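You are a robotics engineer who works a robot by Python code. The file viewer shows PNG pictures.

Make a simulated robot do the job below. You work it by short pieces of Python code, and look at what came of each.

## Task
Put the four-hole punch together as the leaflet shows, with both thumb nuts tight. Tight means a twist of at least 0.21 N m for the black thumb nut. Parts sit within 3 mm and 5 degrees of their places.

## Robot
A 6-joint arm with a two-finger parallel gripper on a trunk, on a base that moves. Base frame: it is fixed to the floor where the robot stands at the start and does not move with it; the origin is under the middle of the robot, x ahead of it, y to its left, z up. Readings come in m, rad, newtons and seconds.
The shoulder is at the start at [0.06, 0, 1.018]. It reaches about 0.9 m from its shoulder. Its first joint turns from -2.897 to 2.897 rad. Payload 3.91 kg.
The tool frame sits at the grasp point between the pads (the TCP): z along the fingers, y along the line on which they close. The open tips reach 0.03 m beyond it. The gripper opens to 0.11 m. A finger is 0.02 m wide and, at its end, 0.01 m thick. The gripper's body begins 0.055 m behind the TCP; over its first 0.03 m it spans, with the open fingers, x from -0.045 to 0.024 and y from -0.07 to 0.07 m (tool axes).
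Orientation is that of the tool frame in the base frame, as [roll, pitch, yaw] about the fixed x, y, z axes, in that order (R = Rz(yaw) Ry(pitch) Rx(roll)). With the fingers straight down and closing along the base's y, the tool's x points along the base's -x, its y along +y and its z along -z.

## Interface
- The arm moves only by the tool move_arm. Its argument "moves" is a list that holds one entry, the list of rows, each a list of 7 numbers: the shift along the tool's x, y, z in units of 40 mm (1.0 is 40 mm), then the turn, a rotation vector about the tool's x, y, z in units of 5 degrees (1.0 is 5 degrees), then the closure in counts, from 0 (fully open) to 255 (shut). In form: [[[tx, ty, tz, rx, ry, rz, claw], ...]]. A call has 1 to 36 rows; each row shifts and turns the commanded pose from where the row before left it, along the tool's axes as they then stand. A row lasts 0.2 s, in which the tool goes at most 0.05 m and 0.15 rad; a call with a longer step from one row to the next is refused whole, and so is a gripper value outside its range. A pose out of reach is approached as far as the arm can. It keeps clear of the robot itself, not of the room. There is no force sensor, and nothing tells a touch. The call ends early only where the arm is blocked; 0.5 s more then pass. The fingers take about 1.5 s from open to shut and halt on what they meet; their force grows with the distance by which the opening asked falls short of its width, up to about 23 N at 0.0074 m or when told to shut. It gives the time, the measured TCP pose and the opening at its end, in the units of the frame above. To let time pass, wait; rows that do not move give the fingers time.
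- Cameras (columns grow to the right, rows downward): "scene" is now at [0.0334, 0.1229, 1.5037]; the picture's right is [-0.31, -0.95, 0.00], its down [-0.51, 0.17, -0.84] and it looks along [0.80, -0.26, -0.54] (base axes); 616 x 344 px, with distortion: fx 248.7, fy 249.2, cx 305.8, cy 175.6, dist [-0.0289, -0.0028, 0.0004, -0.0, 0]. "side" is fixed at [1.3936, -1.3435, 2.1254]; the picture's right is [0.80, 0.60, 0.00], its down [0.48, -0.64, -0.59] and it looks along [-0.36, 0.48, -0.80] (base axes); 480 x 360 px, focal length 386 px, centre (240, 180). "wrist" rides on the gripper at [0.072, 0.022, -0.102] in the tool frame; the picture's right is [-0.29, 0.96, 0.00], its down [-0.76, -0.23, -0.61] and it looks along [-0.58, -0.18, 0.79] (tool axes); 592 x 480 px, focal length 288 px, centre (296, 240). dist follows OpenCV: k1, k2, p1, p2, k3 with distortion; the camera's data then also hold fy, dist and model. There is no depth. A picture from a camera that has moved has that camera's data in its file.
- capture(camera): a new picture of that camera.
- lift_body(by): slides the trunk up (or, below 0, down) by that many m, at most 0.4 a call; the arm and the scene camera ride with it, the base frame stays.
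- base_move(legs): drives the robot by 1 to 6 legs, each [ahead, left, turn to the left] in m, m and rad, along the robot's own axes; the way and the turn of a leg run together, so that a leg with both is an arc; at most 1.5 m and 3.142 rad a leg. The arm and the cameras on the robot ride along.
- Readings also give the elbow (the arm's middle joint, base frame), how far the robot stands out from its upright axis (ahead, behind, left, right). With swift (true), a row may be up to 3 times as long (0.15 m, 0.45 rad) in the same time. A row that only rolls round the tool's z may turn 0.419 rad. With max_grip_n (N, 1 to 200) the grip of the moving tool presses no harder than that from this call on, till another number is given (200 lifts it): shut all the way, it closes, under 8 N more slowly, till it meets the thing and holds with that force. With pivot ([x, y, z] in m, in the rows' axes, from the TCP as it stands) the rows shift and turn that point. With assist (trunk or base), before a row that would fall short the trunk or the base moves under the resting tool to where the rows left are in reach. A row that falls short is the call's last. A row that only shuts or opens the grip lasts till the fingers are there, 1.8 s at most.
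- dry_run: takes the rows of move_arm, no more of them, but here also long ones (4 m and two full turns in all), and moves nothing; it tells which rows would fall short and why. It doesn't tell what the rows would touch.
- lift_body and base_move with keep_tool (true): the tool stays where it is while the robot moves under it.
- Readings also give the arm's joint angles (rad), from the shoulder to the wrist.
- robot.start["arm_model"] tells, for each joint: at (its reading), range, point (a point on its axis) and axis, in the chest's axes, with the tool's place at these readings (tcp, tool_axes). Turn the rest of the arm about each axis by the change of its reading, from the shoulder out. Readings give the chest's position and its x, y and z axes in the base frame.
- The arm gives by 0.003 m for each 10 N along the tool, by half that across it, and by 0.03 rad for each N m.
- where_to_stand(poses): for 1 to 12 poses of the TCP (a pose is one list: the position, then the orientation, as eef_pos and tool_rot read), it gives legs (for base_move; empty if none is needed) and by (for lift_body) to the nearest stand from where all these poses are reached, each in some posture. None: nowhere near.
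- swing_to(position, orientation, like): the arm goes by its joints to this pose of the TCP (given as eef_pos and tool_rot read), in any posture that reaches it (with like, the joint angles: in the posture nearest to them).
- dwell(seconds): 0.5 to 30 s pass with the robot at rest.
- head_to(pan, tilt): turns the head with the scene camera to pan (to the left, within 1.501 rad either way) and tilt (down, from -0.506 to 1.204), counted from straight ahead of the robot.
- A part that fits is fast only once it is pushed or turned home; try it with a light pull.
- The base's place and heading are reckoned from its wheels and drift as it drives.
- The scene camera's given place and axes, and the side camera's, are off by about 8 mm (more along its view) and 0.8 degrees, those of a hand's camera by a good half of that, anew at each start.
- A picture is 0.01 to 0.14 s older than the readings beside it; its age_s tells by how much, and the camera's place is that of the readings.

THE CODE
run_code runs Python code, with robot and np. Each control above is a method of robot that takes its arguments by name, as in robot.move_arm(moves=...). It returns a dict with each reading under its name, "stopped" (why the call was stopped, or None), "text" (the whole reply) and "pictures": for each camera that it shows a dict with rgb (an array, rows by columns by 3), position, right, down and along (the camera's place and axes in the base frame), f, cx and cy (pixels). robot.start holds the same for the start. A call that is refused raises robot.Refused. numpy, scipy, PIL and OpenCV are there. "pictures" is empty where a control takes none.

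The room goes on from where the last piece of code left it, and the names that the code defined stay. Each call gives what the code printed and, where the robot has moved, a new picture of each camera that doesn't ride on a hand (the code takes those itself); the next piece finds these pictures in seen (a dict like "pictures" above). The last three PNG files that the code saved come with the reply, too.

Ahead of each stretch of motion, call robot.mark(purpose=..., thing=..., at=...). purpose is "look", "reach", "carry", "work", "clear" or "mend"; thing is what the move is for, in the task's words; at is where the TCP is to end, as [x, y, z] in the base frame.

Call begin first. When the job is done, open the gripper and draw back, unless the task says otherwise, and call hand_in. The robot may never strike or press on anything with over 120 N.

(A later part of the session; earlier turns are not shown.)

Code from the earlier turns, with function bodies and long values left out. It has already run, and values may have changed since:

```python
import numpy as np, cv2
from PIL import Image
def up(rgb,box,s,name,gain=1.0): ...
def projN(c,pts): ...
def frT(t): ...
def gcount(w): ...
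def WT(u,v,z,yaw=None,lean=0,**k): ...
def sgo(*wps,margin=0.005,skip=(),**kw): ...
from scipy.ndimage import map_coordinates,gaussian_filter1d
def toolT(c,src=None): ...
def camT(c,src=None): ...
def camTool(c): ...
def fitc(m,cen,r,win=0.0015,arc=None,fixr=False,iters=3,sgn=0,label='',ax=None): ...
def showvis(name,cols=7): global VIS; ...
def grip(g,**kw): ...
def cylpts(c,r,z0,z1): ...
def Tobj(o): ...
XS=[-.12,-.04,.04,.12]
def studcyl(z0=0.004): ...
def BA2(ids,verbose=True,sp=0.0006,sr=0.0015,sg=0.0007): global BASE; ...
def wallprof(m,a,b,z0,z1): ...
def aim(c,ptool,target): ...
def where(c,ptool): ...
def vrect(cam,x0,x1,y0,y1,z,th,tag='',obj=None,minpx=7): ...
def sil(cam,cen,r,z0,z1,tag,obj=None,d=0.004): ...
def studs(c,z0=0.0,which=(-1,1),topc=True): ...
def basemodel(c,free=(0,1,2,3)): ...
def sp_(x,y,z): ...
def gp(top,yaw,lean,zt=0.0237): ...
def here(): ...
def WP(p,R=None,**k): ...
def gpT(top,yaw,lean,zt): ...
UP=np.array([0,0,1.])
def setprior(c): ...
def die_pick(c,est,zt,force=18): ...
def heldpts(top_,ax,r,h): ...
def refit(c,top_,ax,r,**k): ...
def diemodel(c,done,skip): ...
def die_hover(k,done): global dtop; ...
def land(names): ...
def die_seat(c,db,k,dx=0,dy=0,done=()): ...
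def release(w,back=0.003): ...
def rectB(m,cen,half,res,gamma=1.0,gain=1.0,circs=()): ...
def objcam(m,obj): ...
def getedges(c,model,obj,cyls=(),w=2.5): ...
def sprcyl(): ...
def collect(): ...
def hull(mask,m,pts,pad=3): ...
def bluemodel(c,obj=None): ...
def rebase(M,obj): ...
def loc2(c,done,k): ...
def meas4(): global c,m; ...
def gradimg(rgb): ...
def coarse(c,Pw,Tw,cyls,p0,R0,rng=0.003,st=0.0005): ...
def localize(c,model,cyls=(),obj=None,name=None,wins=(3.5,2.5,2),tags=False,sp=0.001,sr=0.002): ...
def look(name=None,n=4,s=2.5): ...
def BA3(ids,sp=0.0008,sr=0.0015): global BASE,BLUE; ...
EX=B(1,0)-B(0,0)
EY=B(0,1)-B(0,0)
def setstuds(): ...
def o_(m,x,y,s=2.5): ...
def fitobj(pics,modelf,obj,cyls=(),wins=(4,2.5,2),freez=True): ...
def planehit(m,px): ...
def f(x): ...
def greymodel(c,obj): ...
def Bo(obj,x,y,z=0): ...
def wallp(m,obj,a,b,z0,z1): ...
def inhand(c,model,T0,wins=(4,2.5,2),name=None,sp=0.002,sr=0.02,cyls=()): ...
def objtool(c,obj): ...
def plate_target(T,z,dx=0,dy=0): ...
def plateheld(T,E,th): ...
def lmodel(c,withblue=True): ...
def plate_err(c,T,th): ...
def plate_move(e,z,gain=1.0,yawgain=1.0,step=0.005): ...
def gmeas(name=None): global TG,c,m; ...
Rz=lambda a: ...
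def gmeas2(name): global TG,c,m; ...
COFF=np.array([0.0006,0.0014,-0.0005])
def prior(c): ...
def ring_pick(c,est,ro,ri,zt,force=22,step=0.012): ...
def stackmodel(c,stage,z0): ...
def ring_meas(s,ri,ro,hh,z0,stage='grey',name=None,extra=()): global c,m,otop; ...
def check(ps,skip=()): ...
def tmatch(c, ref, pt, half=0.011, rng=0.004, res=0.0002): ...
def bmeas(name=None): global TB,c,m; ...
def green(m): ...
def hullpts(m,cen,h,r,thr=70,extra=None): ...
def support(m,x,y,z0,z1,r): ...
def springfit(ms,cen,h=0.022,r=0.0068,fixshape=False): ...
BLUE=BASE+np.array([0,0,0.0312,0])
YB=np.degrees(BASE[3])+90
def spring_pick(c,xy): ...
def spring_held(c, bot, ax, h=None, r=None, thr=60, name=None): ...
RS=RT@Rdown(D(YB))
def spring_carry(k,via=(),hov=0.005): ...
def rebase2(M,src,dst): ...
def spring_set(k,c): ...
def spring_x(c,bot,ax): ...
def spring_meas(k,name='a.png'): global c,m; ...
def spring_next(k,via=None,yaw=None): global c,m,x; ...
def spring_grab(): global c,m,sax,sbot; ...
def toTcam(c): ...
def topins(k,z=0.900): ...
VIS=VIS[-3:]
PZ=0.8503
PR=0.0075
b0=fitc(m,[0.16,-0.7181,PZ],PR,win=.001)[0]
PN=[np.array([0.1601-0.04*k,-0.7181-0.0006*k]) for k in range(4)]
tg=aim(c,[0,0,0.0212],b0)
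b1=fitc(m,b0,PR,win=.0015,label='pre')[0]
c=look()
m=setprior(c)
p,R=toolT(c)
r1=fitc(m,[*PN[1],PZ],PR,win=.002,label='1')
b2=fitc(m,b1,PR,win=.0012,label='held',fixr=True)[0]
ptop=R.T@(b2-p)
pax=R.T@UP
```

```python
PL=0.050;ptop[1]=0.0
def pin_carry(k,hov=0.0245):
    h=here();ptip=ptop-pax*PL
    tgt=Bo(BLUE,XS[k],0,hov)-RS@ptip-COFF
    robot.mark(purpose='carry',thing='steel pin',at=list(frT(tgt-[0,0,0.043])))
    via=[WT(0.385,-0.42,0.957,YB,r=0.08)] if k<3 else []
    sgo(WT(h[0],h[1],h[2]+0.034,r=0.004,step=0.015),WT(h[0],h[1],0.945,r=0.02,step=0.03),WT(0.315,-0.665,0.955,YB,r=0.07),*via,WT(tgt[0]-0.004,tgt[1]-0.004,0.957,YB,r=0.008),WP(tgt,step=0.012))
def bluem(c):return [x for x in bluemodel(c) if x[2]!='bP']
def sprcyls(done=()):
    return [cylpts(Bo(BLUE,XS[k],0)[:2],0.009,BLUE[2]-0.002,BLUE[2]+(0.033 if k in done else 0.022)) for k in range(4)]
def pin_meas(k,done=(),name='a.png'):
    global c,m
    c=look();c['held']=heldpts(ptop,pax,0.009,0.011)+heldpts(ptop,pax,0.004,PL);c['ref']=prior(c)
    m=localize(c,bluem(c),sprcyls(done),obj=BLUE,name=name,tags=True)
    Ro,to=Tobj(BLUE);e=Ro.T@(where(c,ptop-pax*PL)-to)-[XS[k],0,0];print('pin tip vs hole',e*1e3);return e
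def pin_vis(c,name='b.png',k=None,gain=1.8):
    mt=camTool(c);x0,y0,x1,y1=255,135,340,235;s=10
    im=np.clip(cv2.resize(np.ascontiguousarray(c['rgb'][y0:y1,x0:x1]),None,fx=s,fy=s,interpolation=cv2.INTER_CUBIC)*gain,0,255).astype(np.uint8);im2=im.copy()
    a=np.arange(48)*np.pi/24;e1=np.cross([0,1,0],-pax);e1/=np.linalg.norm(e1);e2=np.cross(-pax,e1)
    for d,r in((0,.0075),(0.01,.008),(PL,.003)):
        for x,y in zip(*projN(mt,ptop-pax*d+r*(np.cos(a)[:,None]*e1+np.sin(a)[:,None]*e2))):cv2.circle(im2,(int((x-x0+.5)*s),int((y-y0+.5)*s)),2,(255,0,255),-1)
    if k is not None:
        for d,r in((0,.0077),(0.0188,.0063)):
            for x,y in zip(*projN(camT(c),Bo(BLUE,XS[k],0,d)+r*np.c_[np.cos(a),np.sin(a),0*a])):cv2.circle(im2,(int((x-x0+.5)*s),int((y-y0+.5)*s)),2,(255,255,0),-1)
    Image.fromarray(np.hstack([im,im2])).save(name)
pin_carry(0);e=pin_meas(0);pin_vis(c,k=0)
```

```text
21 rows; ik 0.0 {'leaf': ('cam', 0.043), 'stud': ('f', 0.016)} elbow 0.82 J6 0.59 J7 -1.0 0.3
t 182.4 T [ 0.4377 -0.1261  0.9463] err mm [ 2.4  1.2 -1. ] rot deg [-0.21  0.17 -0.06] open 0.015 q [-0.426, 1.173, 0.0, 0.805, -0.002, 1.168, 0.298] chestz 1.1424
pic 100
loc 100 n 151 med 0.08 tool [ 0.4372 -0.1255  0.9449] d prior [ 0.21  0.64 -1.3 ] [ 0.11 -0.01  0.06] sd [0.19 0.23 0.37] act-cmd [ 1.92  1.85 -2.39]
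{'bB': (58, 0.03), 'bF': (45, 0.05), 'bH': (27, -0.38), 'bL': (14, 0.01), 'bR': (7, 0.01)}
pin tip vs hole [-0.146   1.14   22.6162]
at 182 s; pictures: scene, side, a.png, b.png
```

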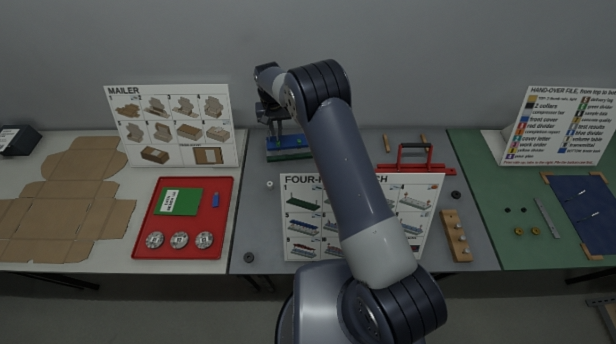

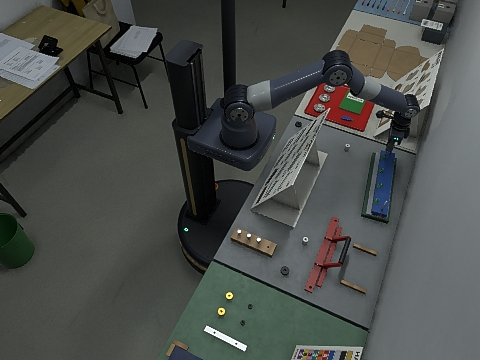

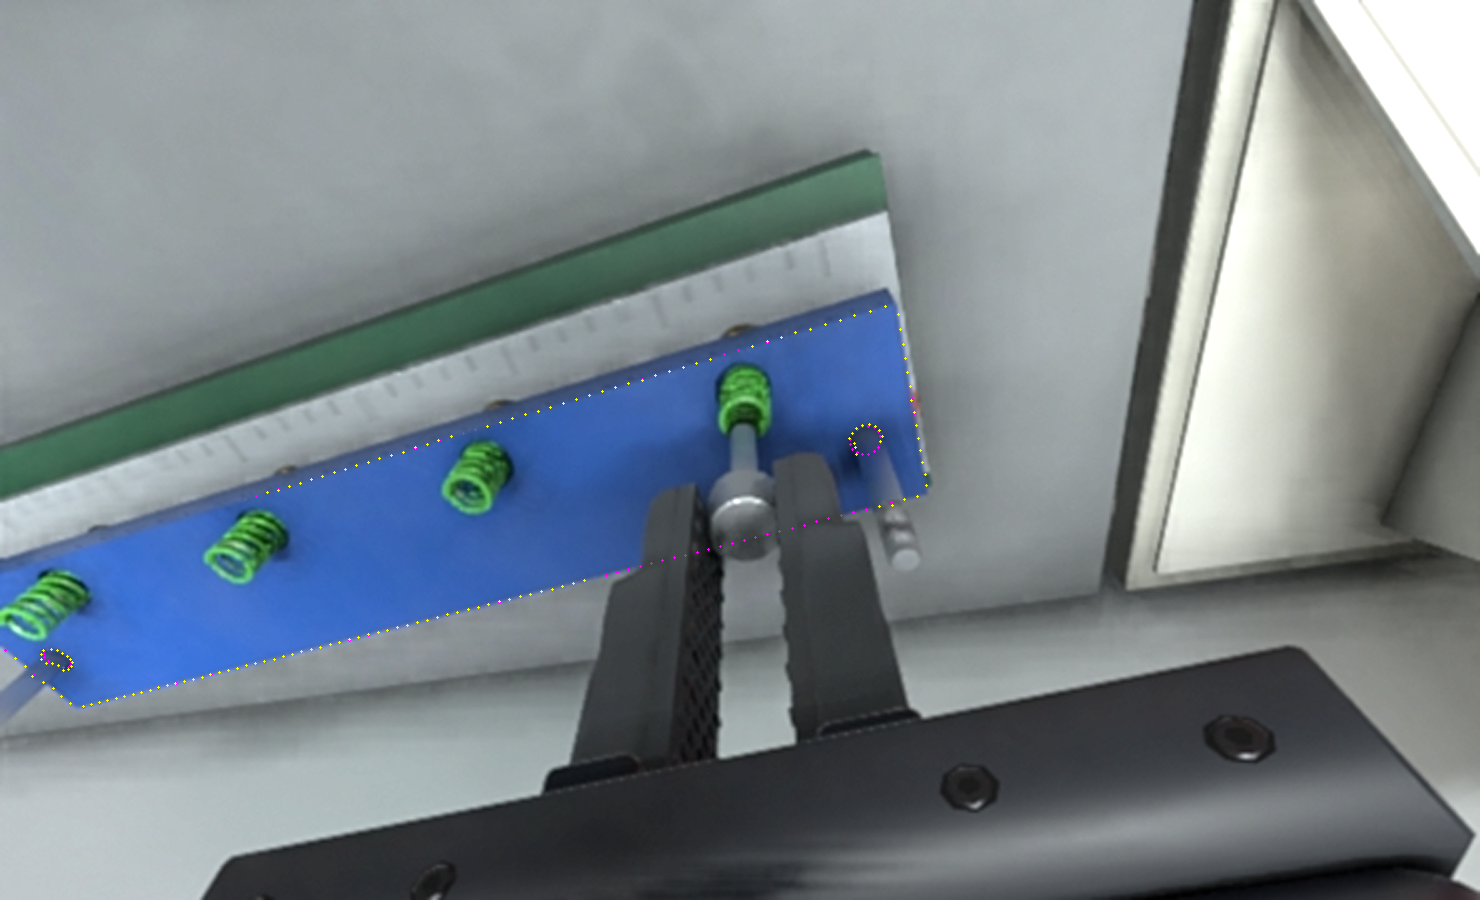

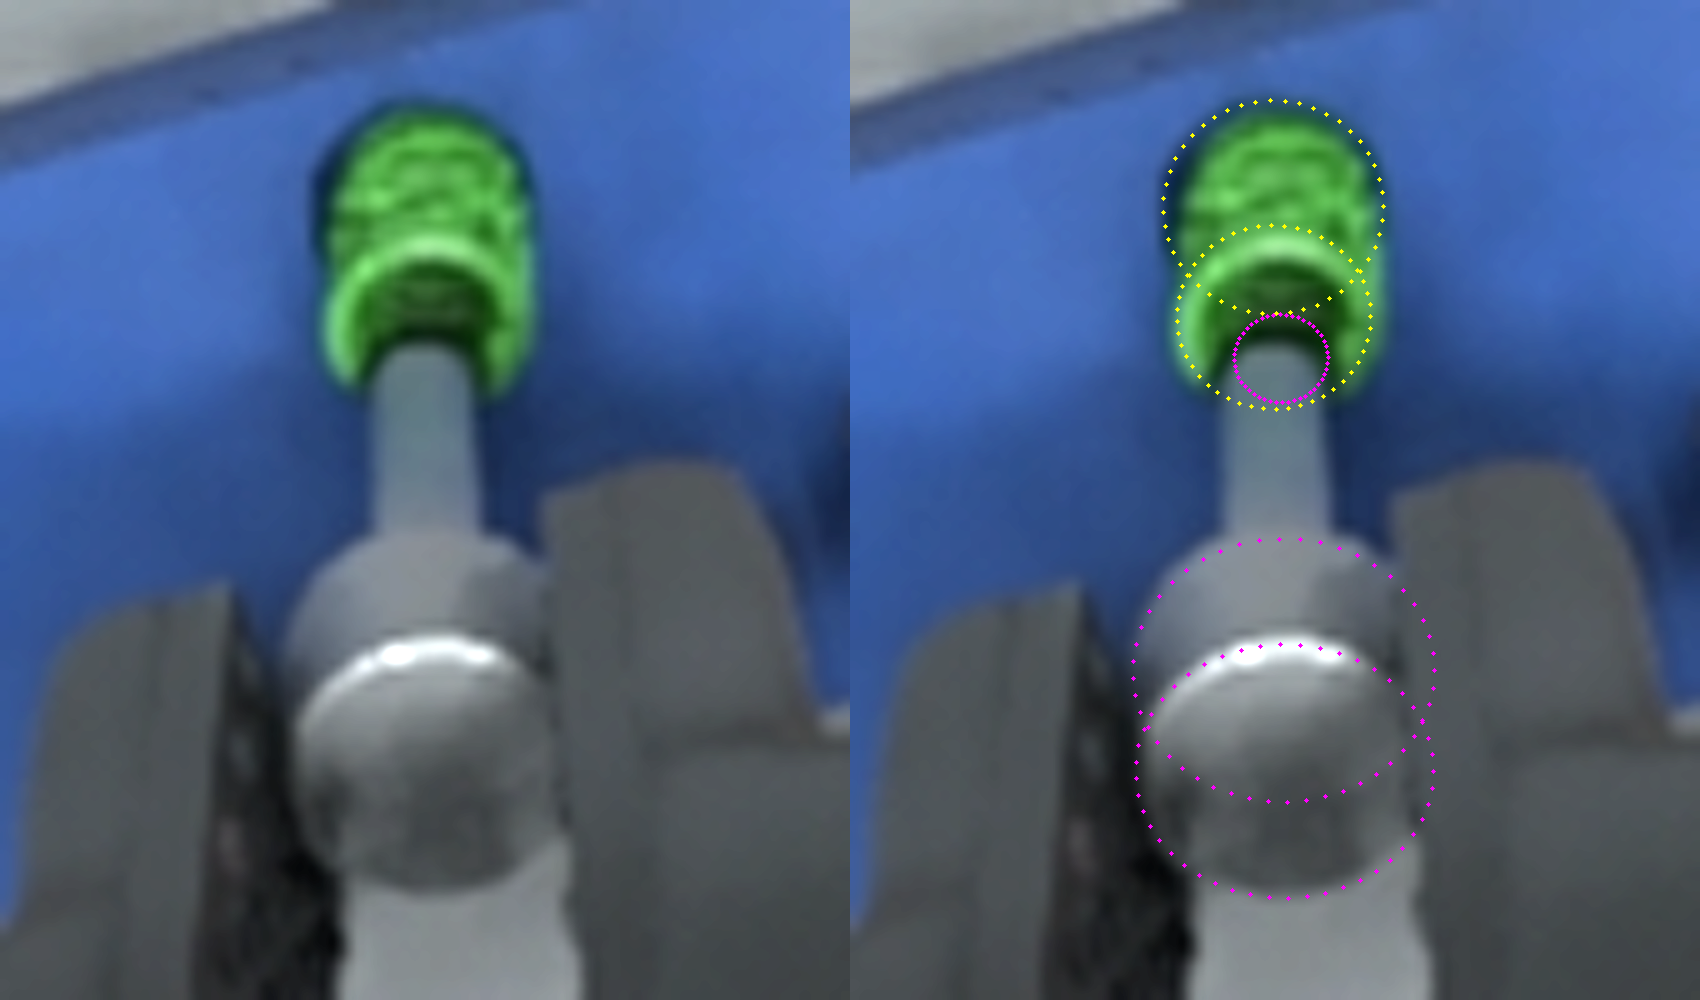

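```python
def pin_tip(c,L0=0.0455):
    mt=camTool(c);img=c['rgb'].astype(np.float32);out=[]
    for d in np.arange(0.026,0.0425,0.002):
        cen=ptop-pax*d;v=mt['position']-cen;v=v-(v@pax)*pax;v/=np.linalg.norm(v);e=np.cross(pax,v);e*=np.sign(e[1])
        s=np.arange(-.0055,.00551,.00005);u_,v_=projN(mt,cen+s[:,None]*e)
        I=cv2.remap(img,u_[None].astype(np.float32),v_[None].astype(np.float32),cv2.INTER_CUBIC)[0]
        q=gaussian_filter1d(I[:,0],3);g=np.gradient(q);a=s[:110][g[:110].argmax()];b=s[110:][g[110:].argmin()]
        out.append((d,(a+b)/2/e[1],(b-a)/2))
    out=np.array(out);print('shank y mm',(out[:,1]*1e3).round(2),'r',(out[:,2]*1e3).round(2))
    dy=np.median(out[:,1])
    ds=np.arange(0.036,0.056,0.0001);v=mt['position']-(ptop-pax*L0);v=v-(v@pax)*pax;v/=np.linalg.norm(v)
    u_,v_=projN(mt,ptop-ds[:,None]*pax+v*0.003+[0,dy,0]);I=cv2.remap(img,u_[None].astype(np.float32),v_[None].astype(np.float32),cv2.INTER_CUBIC)[0]
    g=np.gradient(gaussian_filter1d(I[:,2]+I[:,0],5,mode='nearest'));L=ds[g.argmin()];print('dy',dy*1e3,'visible length',L)
    return dy,L
dy,L=pin_tip(c)
print(refit(c,ptop,pax,0.0075,win=0.001,arc=(-60,60),fixr=True),ptop);showvis('b.png')
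```

```text
shank y mm [-0.29 -0.29 -0.34 -0.36 -0.39 -0.47 -0.52 -0.49 -0.57] r [3.07 3.12 3.07 3.05 3.02 3.05 3.05 3.07 3.05]
dy -0.39019660329772865 visible length 0.045700000000000275
[0.001  0.0002 0.021 ] [0.0008 0.     0.021 ]
at 182 s; pictures: b.png
```

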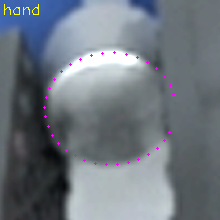

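```python
PL=0.047
def set_tip(dy):
    global pax
    t=ptop-pax*PL+[0,dy,0];pax=(ptop-t)/np.linalg.norm(ptop-t);print('tip',t)
set_tip(-0.0006);ptop[0]=0.0009
def pin_move(k,z,step=0.008,lat=0.15):
    tg=aim(c,ptop-pax*PL,Bo(BLUE,XS[k],0,z));h=here();d=tg-h;print('move',d*1e3)
    if np.linalg.norm(d[:2])>0.0004:sgo(WP(h+[d[0],d[1],d[2]*lat],step=0.003,r=0.001),WP(tg,step=step))
    else:sgo(WP(tg,step=step))
pin_move(0,-0.0005);e=pin_meas(0);pin_vis(c,k=0)
```

```text
tip [ 0.0006 -0.0005  0.068 ]
move [ -1.0636   0.3162 -26.1202]
6 rows; ik 0.0 {'stud': ('f', 0.016)} elbow 0.81 J6 1.12 J7 0.3 0.3
t 184.1 T [ 0.435  -0.1237  0.9185] err mm [ 0.8  3.3 -2.6] rot deg [-0.21  0.17 -0.06] open 0.015 q [-0.429, 1.21, 0.0, 0.813, -0.002, 1.122, 0.3] chestz 1.1424
pic 101
loc 101 n 149 med 0.08 tool [ 0.435  -0.1246  0.9193] d prior [-0.04  0.67 -0.48] [ 0.09 -0.03  0.03] sd [0.16 0.2  0.37] act-cmd [ 0.84  2.4  -1.8 ]
{'bB': (58, 0.04), 'bF': (62, 0.05), 'bH': (14, -0.25), 'bL': (14, 0.02), 'bR': (1, -0.2)}
pin tip vs hole [-0.6769 -0.9861  0.0887]
at 184 s; pictures: scene, side, a.png, b.png
```

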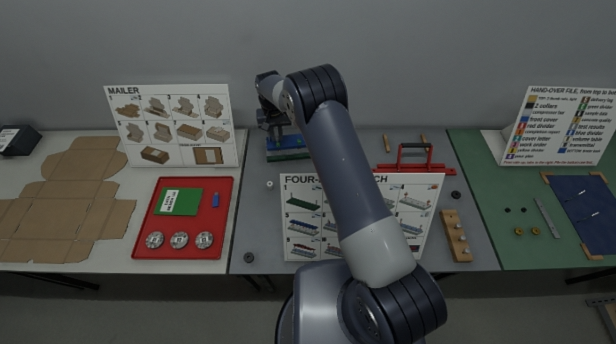

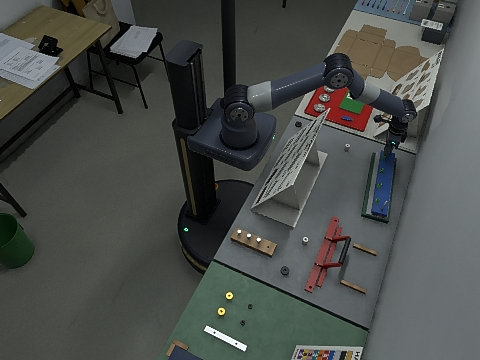

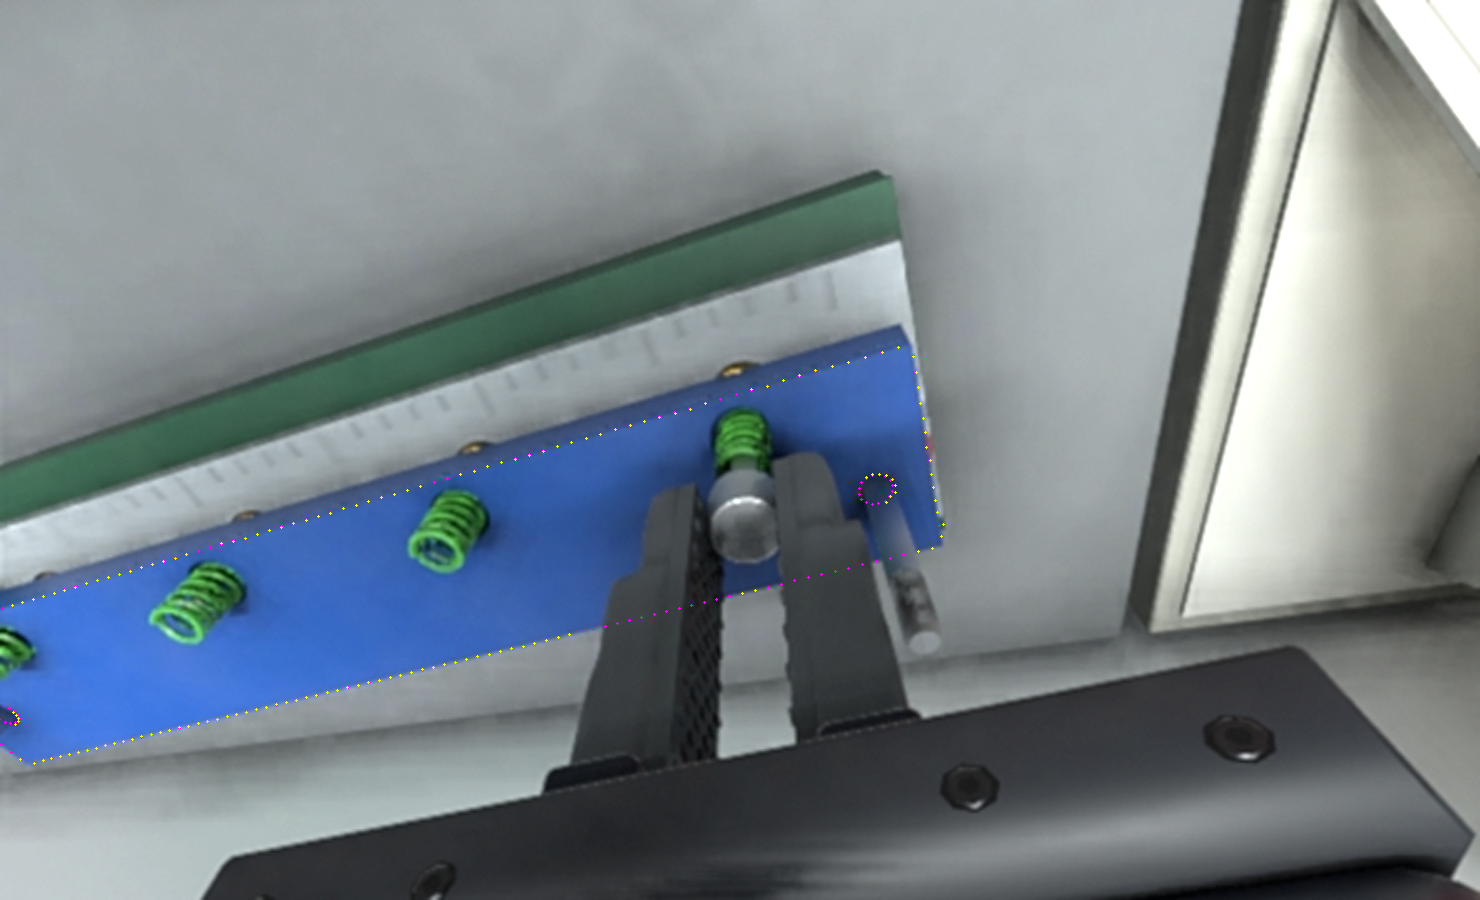

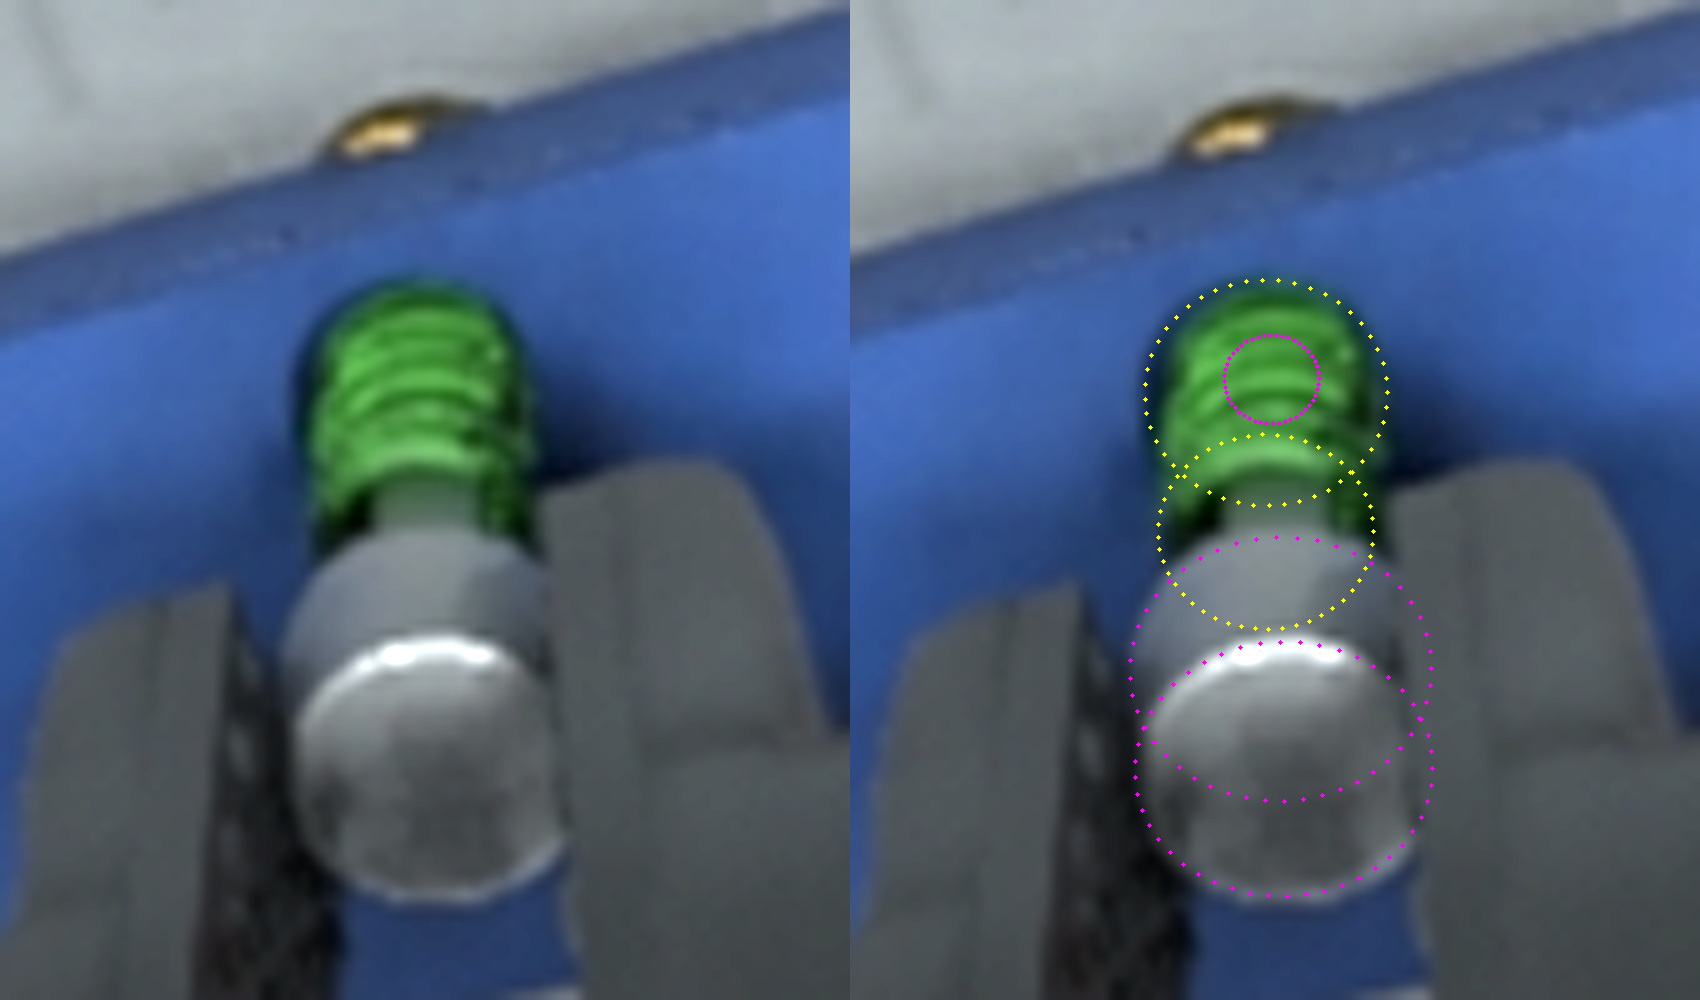

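```python
def nudge(e,dz,gain=0.55,step=0.003):
    d=-(e[0]*EX+e[1]*EY)*gain+dz*UP;print('nudge',d*1e3);sgo(WP(here()+d,step=step))
nudge(e,-0.0018);e=pin_meas(0)
```

```text
nudge [ 0.5871 -0.2968 -1.8   ]
1 rows; ik 0.0 {'stud': ('f', 0.016)} elbow 0.81 J6 1.12 J7 0.3 0.3
t 184.6 T [ 0.4368 -0.1249  0.917 ] err mm [ 2.   2.4 -2.3] rot deg [-0.21  0.17 -0.06] open 0.015 q [-0.428, 1.215, 0.0, 0.808, -0.002, 1.122, 0.3] chestz 1.1424
pic 102
loc 102 n 146 med 0.08 tool [ 0.4359 -0.1246  0.9181] d prior [-0.05  0.87 -0.28] [ 0.05 -0.02  0.04] sd [0.16 0.19 0.37] act-cmd [ 1.11  2.7  -1.24]
{'bB': (58, 0.03), 'bF': (61, 0.04), 'bH': (12, -0.21), 'bL': (14, 0.04), 'bR': (1, -0.34)}
pin tip vs hole [-0.5749 -0.1418 -1.1546]
at 185 s; pictures: scene, side, a.png
```

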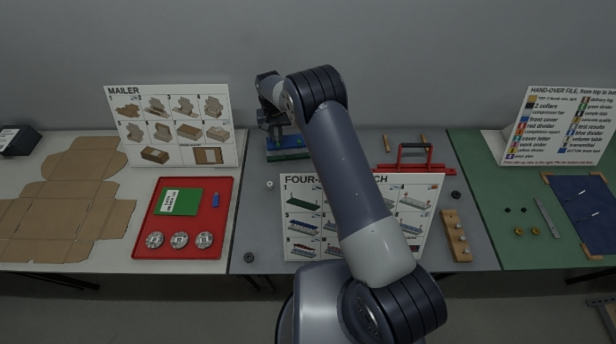

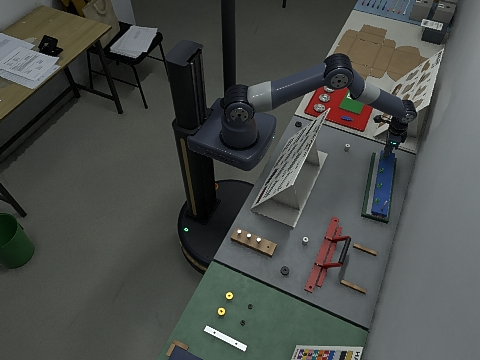

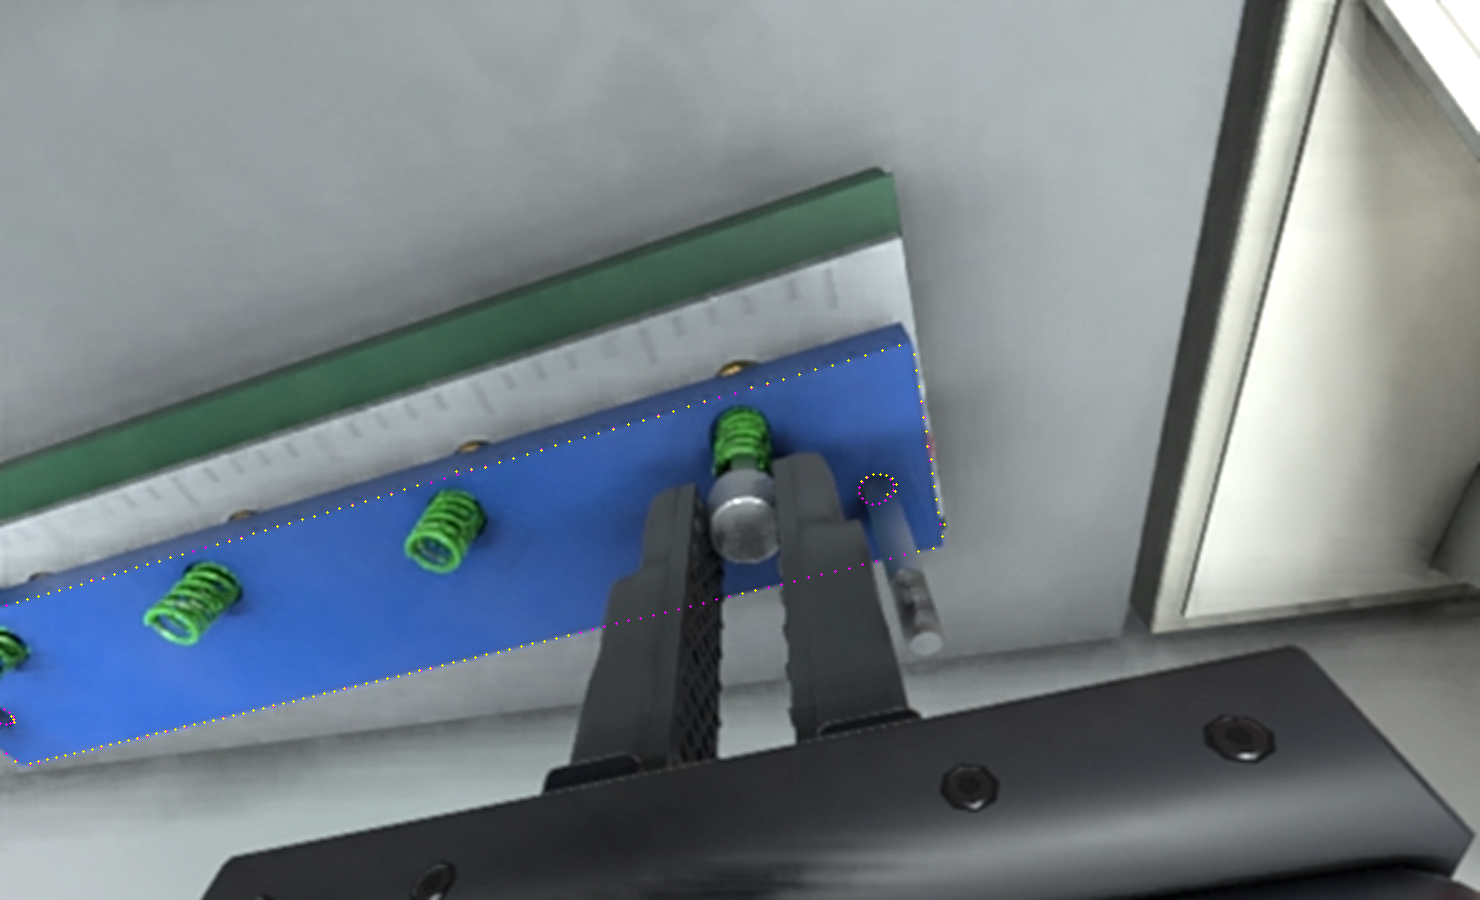

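```python
d=0.0004*EX;h=here()
sgo(WP(h+d-0.001*UP,step=0.002,r=0.0005),WP(h+d-0.008*UP,step=0.0025))
e=pin_meas(0);pin_vis(c,k=0)
```

```text
5 rows; ik 0.0 {'stud': ('f', 0.016)} elbow 0.81 J6 1.1 J7 0.3 0.3
t 185.9 T [ 0.4377 -0.1263  0.9086] err mm [ 2.9  1.4 -2.7] rot deg [-0.21  0.17 -0.06] open 0.0149 q [-0.426, 1.23, 0.0, 0.806, -0.002, 1.11, 0.297] chestz 1.1424
pic 103
loc 103 n 141 med 0.09 tool [ 0.4364 -0.1259  0.9091] d prior [-0.23  0.57 -0.52] [ 0.03  0.02 -0.02] sd [0.15 0.18 0.38] act-cmd [ 1.56  1.76 -2.25]
{'bB': (58, -0.01), 'bF': (58, 0.03), 'bH': (11, -0.58), 'bL': (14, 0.03)}
pin tip vs hole [  0.8417   0.1072 -10.1587]
at 186 s; pictures: scene, side, a.png, b.png
```

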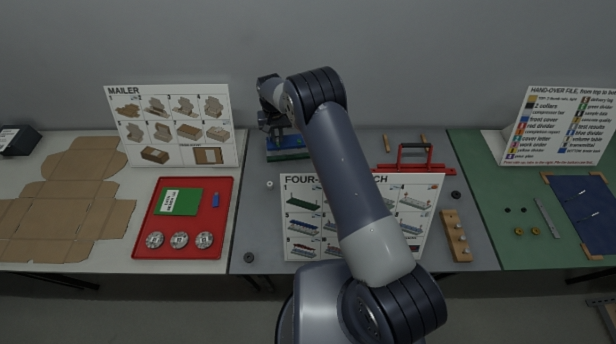

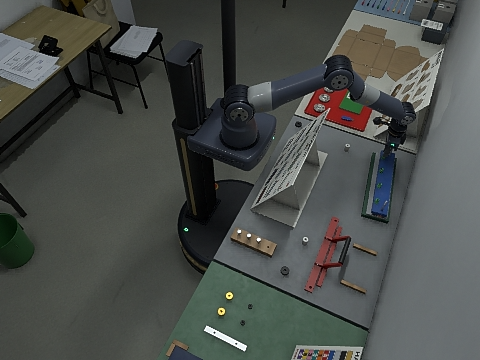

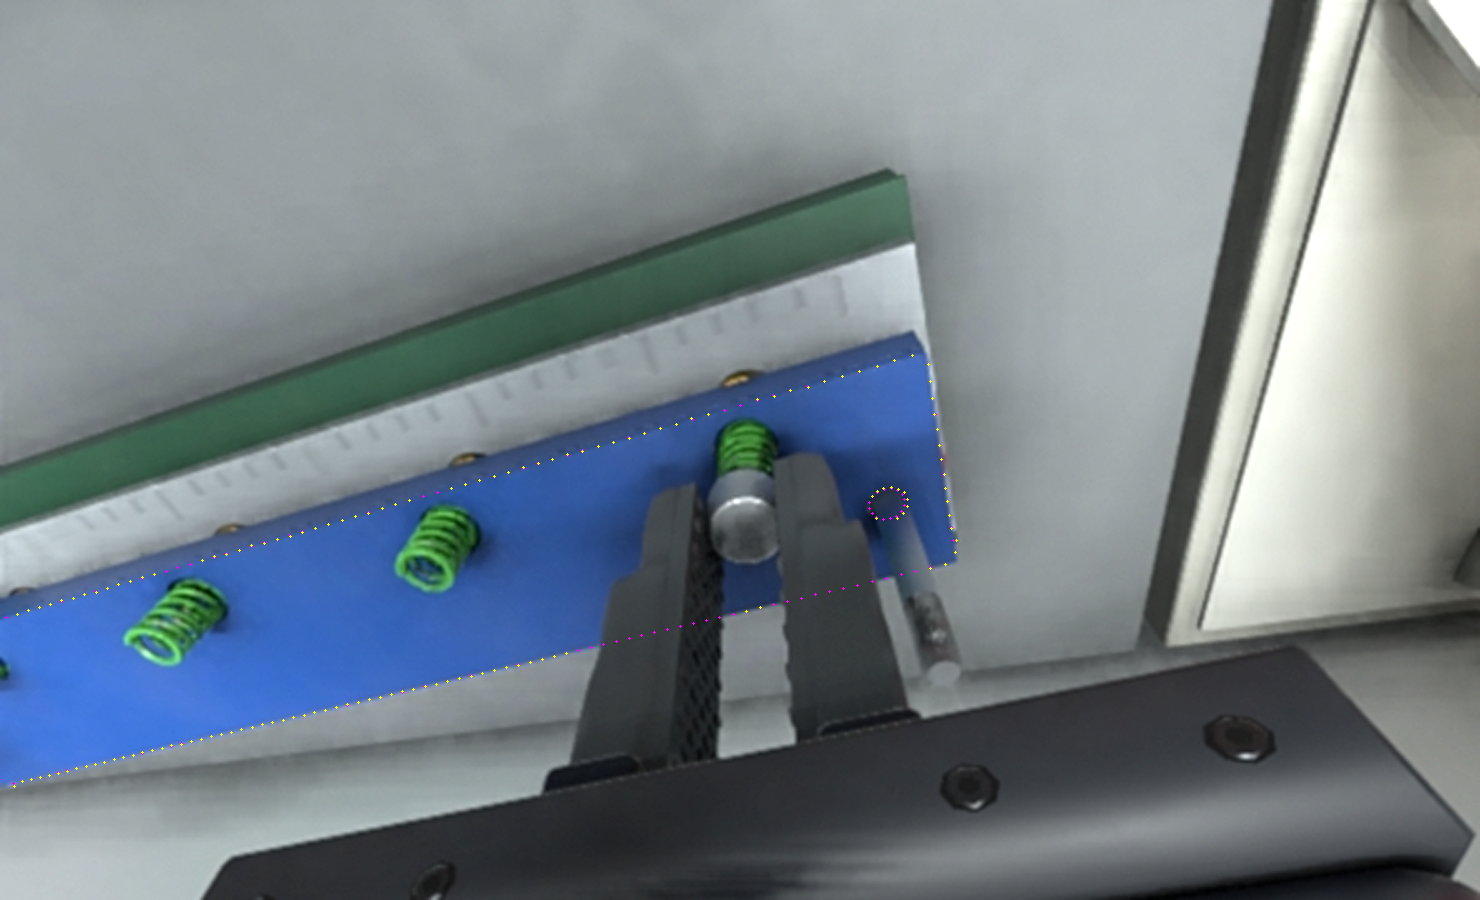

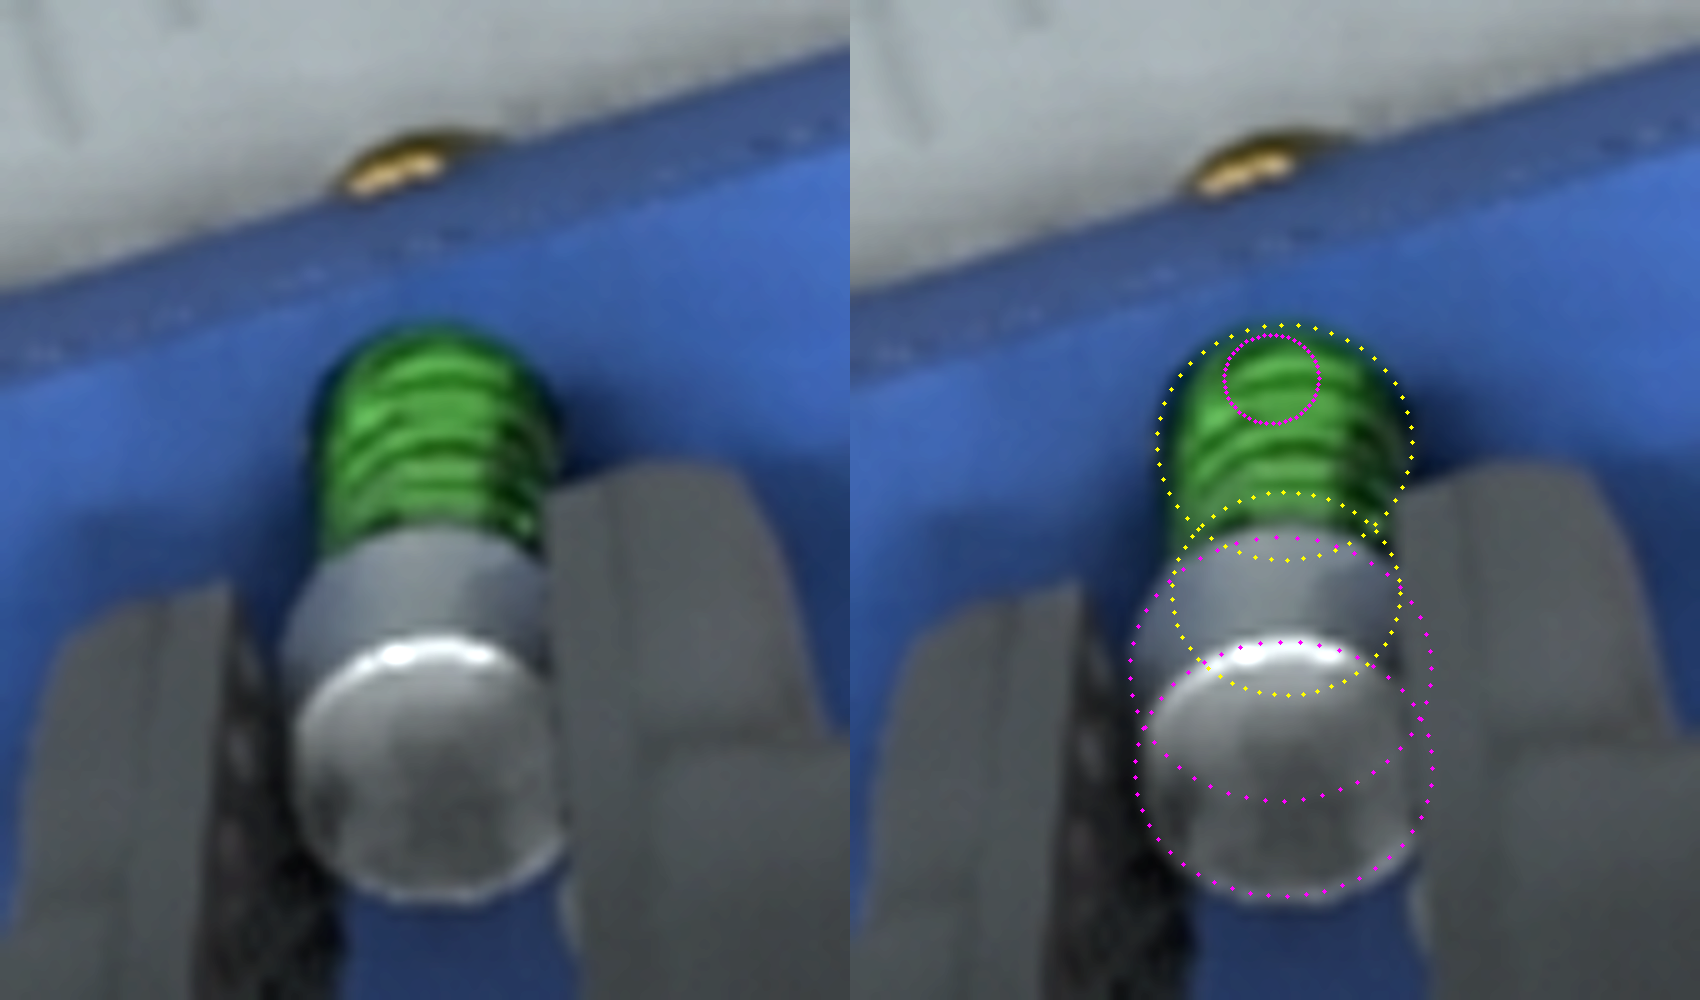

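```python
h=here();sgo(WP(h-0.0003*EX-0.0068*UP,step=0.003))
e=pin_meas(0)
robot.mark(purpose='clear',thing='steel pin',at=list(frT(here()+[0,0,0.035])))
grip(gcount(0.030),quiet=True)
def pin_check(k,done):
    global c,m
    c=look();c['ref']=prior(c);m=localize(c,bluem(c),sprcyls(done),obj=BLUE)
    Ro,to=Tobj(BLUE)
    for z in(0.028,0.030):
        r_=fitc(m,Bo(BLUE,XS[k],0,z),PR,win=.0012,label='top');print(z,(Ro.T@(r_[0]-to)-[XS[k],0,0])*1e3,r_[1])
    showvis('c.png');pin_vis(c,k=k)
pin_check(0,(0,))
```

```text
3 rows; ik 0.0 {'stud': ('f', 0.016)} elbow 0.81 J6 1.09 J7 0.3 0.3
t 186.9 T [ 0.4372 -0.126   0.9035] err mm [ 2.4  1.4 -1. ] rot deg [-0.21  0.17 -0.06] open 0.0149 q [-0.426, 1.239, 0.0, 0.803, -0.002, 1.101, 0.297] chestz 1.1424
pic 104
loc 104 n 139 med 0.07 tool [ 0.4367 -0.1258  0.9039] d prior [ 0.58  0.78 -0.19] [ 0.02  0.02 -0.  ] sd [0.15 0.17 0.37] act-cmd [ 1.93  1.58 -0.63]
{'bB': (56, 0.0), 'bF': (58, -0.01), 'bH': (11, -0.42), 'bL': (14, 0.08)}
pin tip vs hole [  0.7566   0.5164 -15.3464]
pic 105
loc 105 n 130 med 0.07 tool [ 0.4366 -0.1259  0.9027] d prior [ 0.46  0.29 -0.68] [0.01 0.02 0.  ] sd [0.15 0.17 0.36] act-cmd [ 1.82  1.54 -1.89]
0.028 [ 0.6581  2.5462 28.    ] 0.007847360848705095
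0.03 [ 0.5478  1.5785 30.    ] 0.007914253103380387
at 188 s; pictures: scene, side, a.png, c.png, b.png
```

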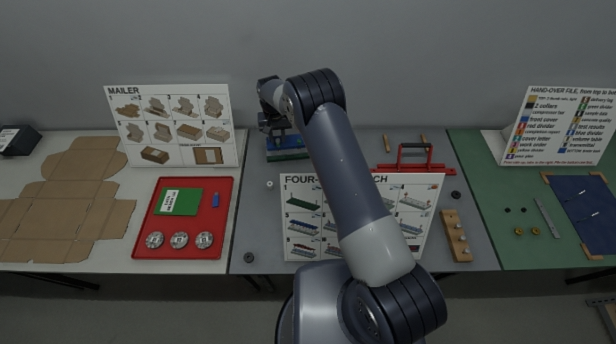

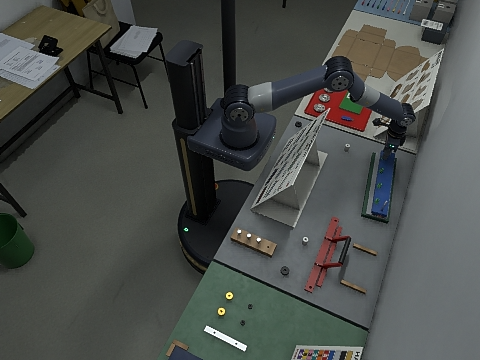

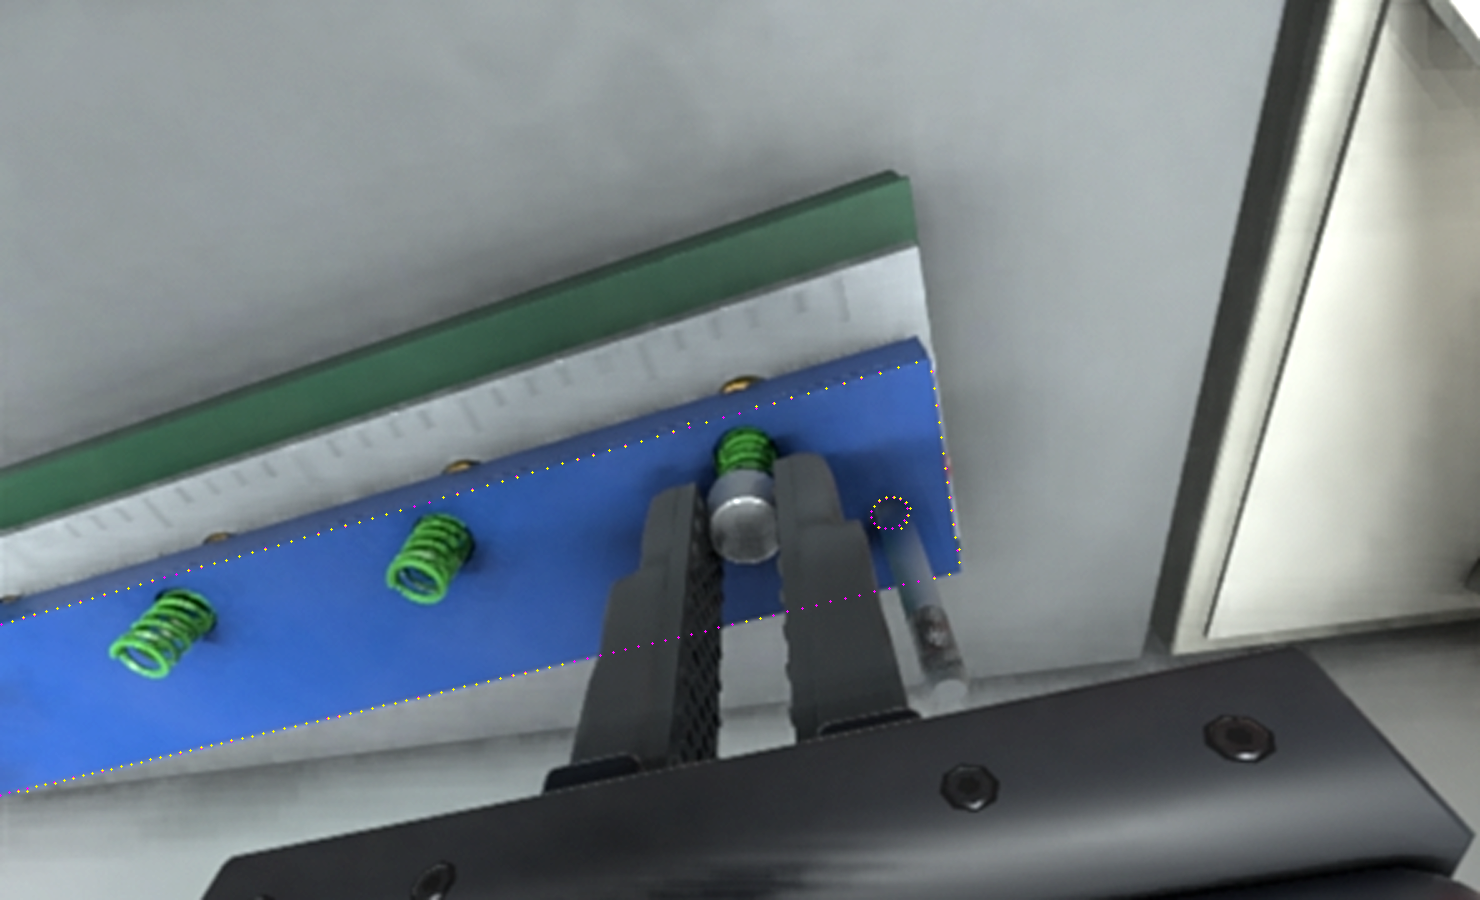

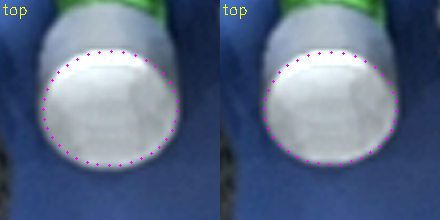

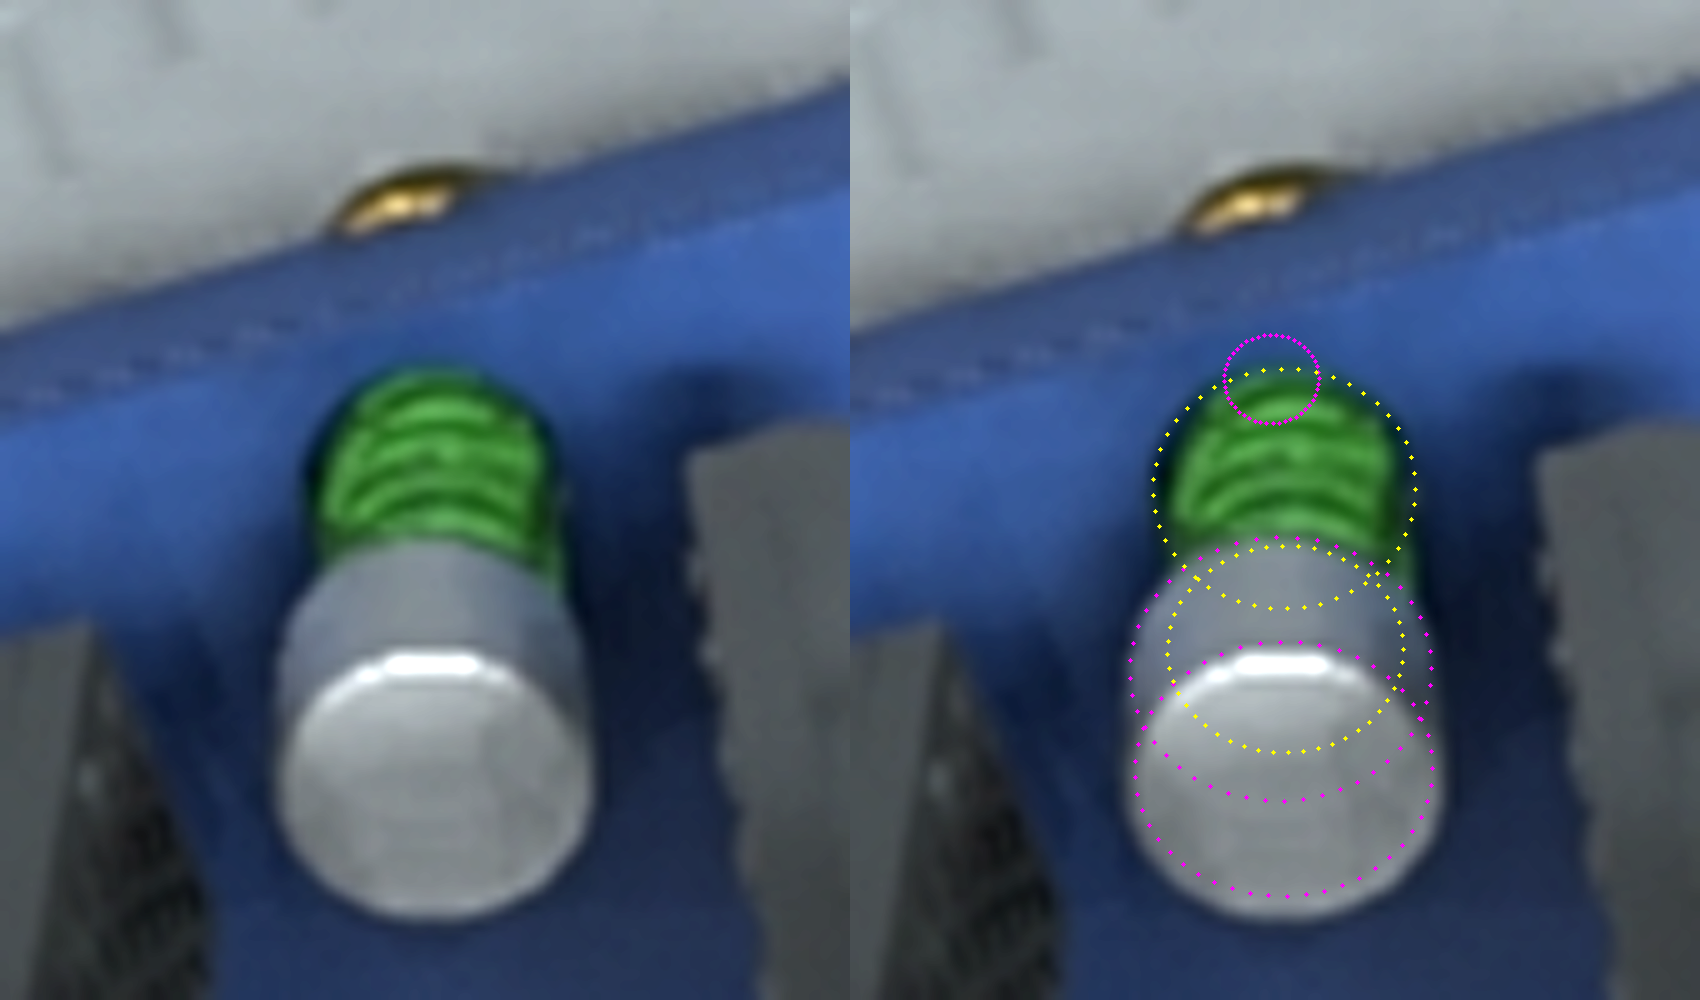

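```python
def topins(k,z=0.898):
    h=here();via=[WT(0.37,-0.40,0.935,YB,r=0.08)] if h[1]>-0.25 else []
    return [WT(h[0],h[1],h[2]+0.028,r=0.012,step=0.025),*via,WT(0.30,-0.66,0.93,YB,r=0.07),WT(PN[k][0]+0.025,PN[k][1],0.915,YB,r=0.02),WT(PN[k][0]+0.0008,PN[k][1]-0.0017,z,YB)]
def pin_approach(k):
    global c,m,b0
    robot.mark(purpose='reach',thing='steel pin',at=list(frT([*PN[k],0.872])))
    sgo(*topins(k));c=look('a.png');m=setprior(c)
    b0=fitc(m,[*PN[k],PZ],PR,win=.002,label=str(k))[0];b0=fitc(m,b0,PR,win=.001)[0];print(b0,PN[k])
    if k<3:print(fitc(m,[*PN[k+1],PZ],PR,win=.002)[:2])
    showvis('b.png')
pin_approach(1)
```

```text
19 rows; ik 0.0 {'leaf': ('cam', 0.033), 'stud': ('f', 0.012)} elbow 0.81 J6 0.58 J7 -1.07 0.3
t 192.5 T [ 0.1233 -0.7164  0.8984] err mm [2.4 4.  0.4] rot deg [-0.    0.12 -0.06] open 0.0299 q [0.93, 0.864, 0.0, 1.698, -0.002, 0.578, -1.058] chestz 1.1418
pic 106
[ 0.1188 -0.7189  0.8503] [ 0.1201 -0.7187]
(array([ 0.0786, -0.7193,  0.8503]), np.float64(0.007350921473515571))
at 193 s; pictures: scene, side, a.png, b.png
```

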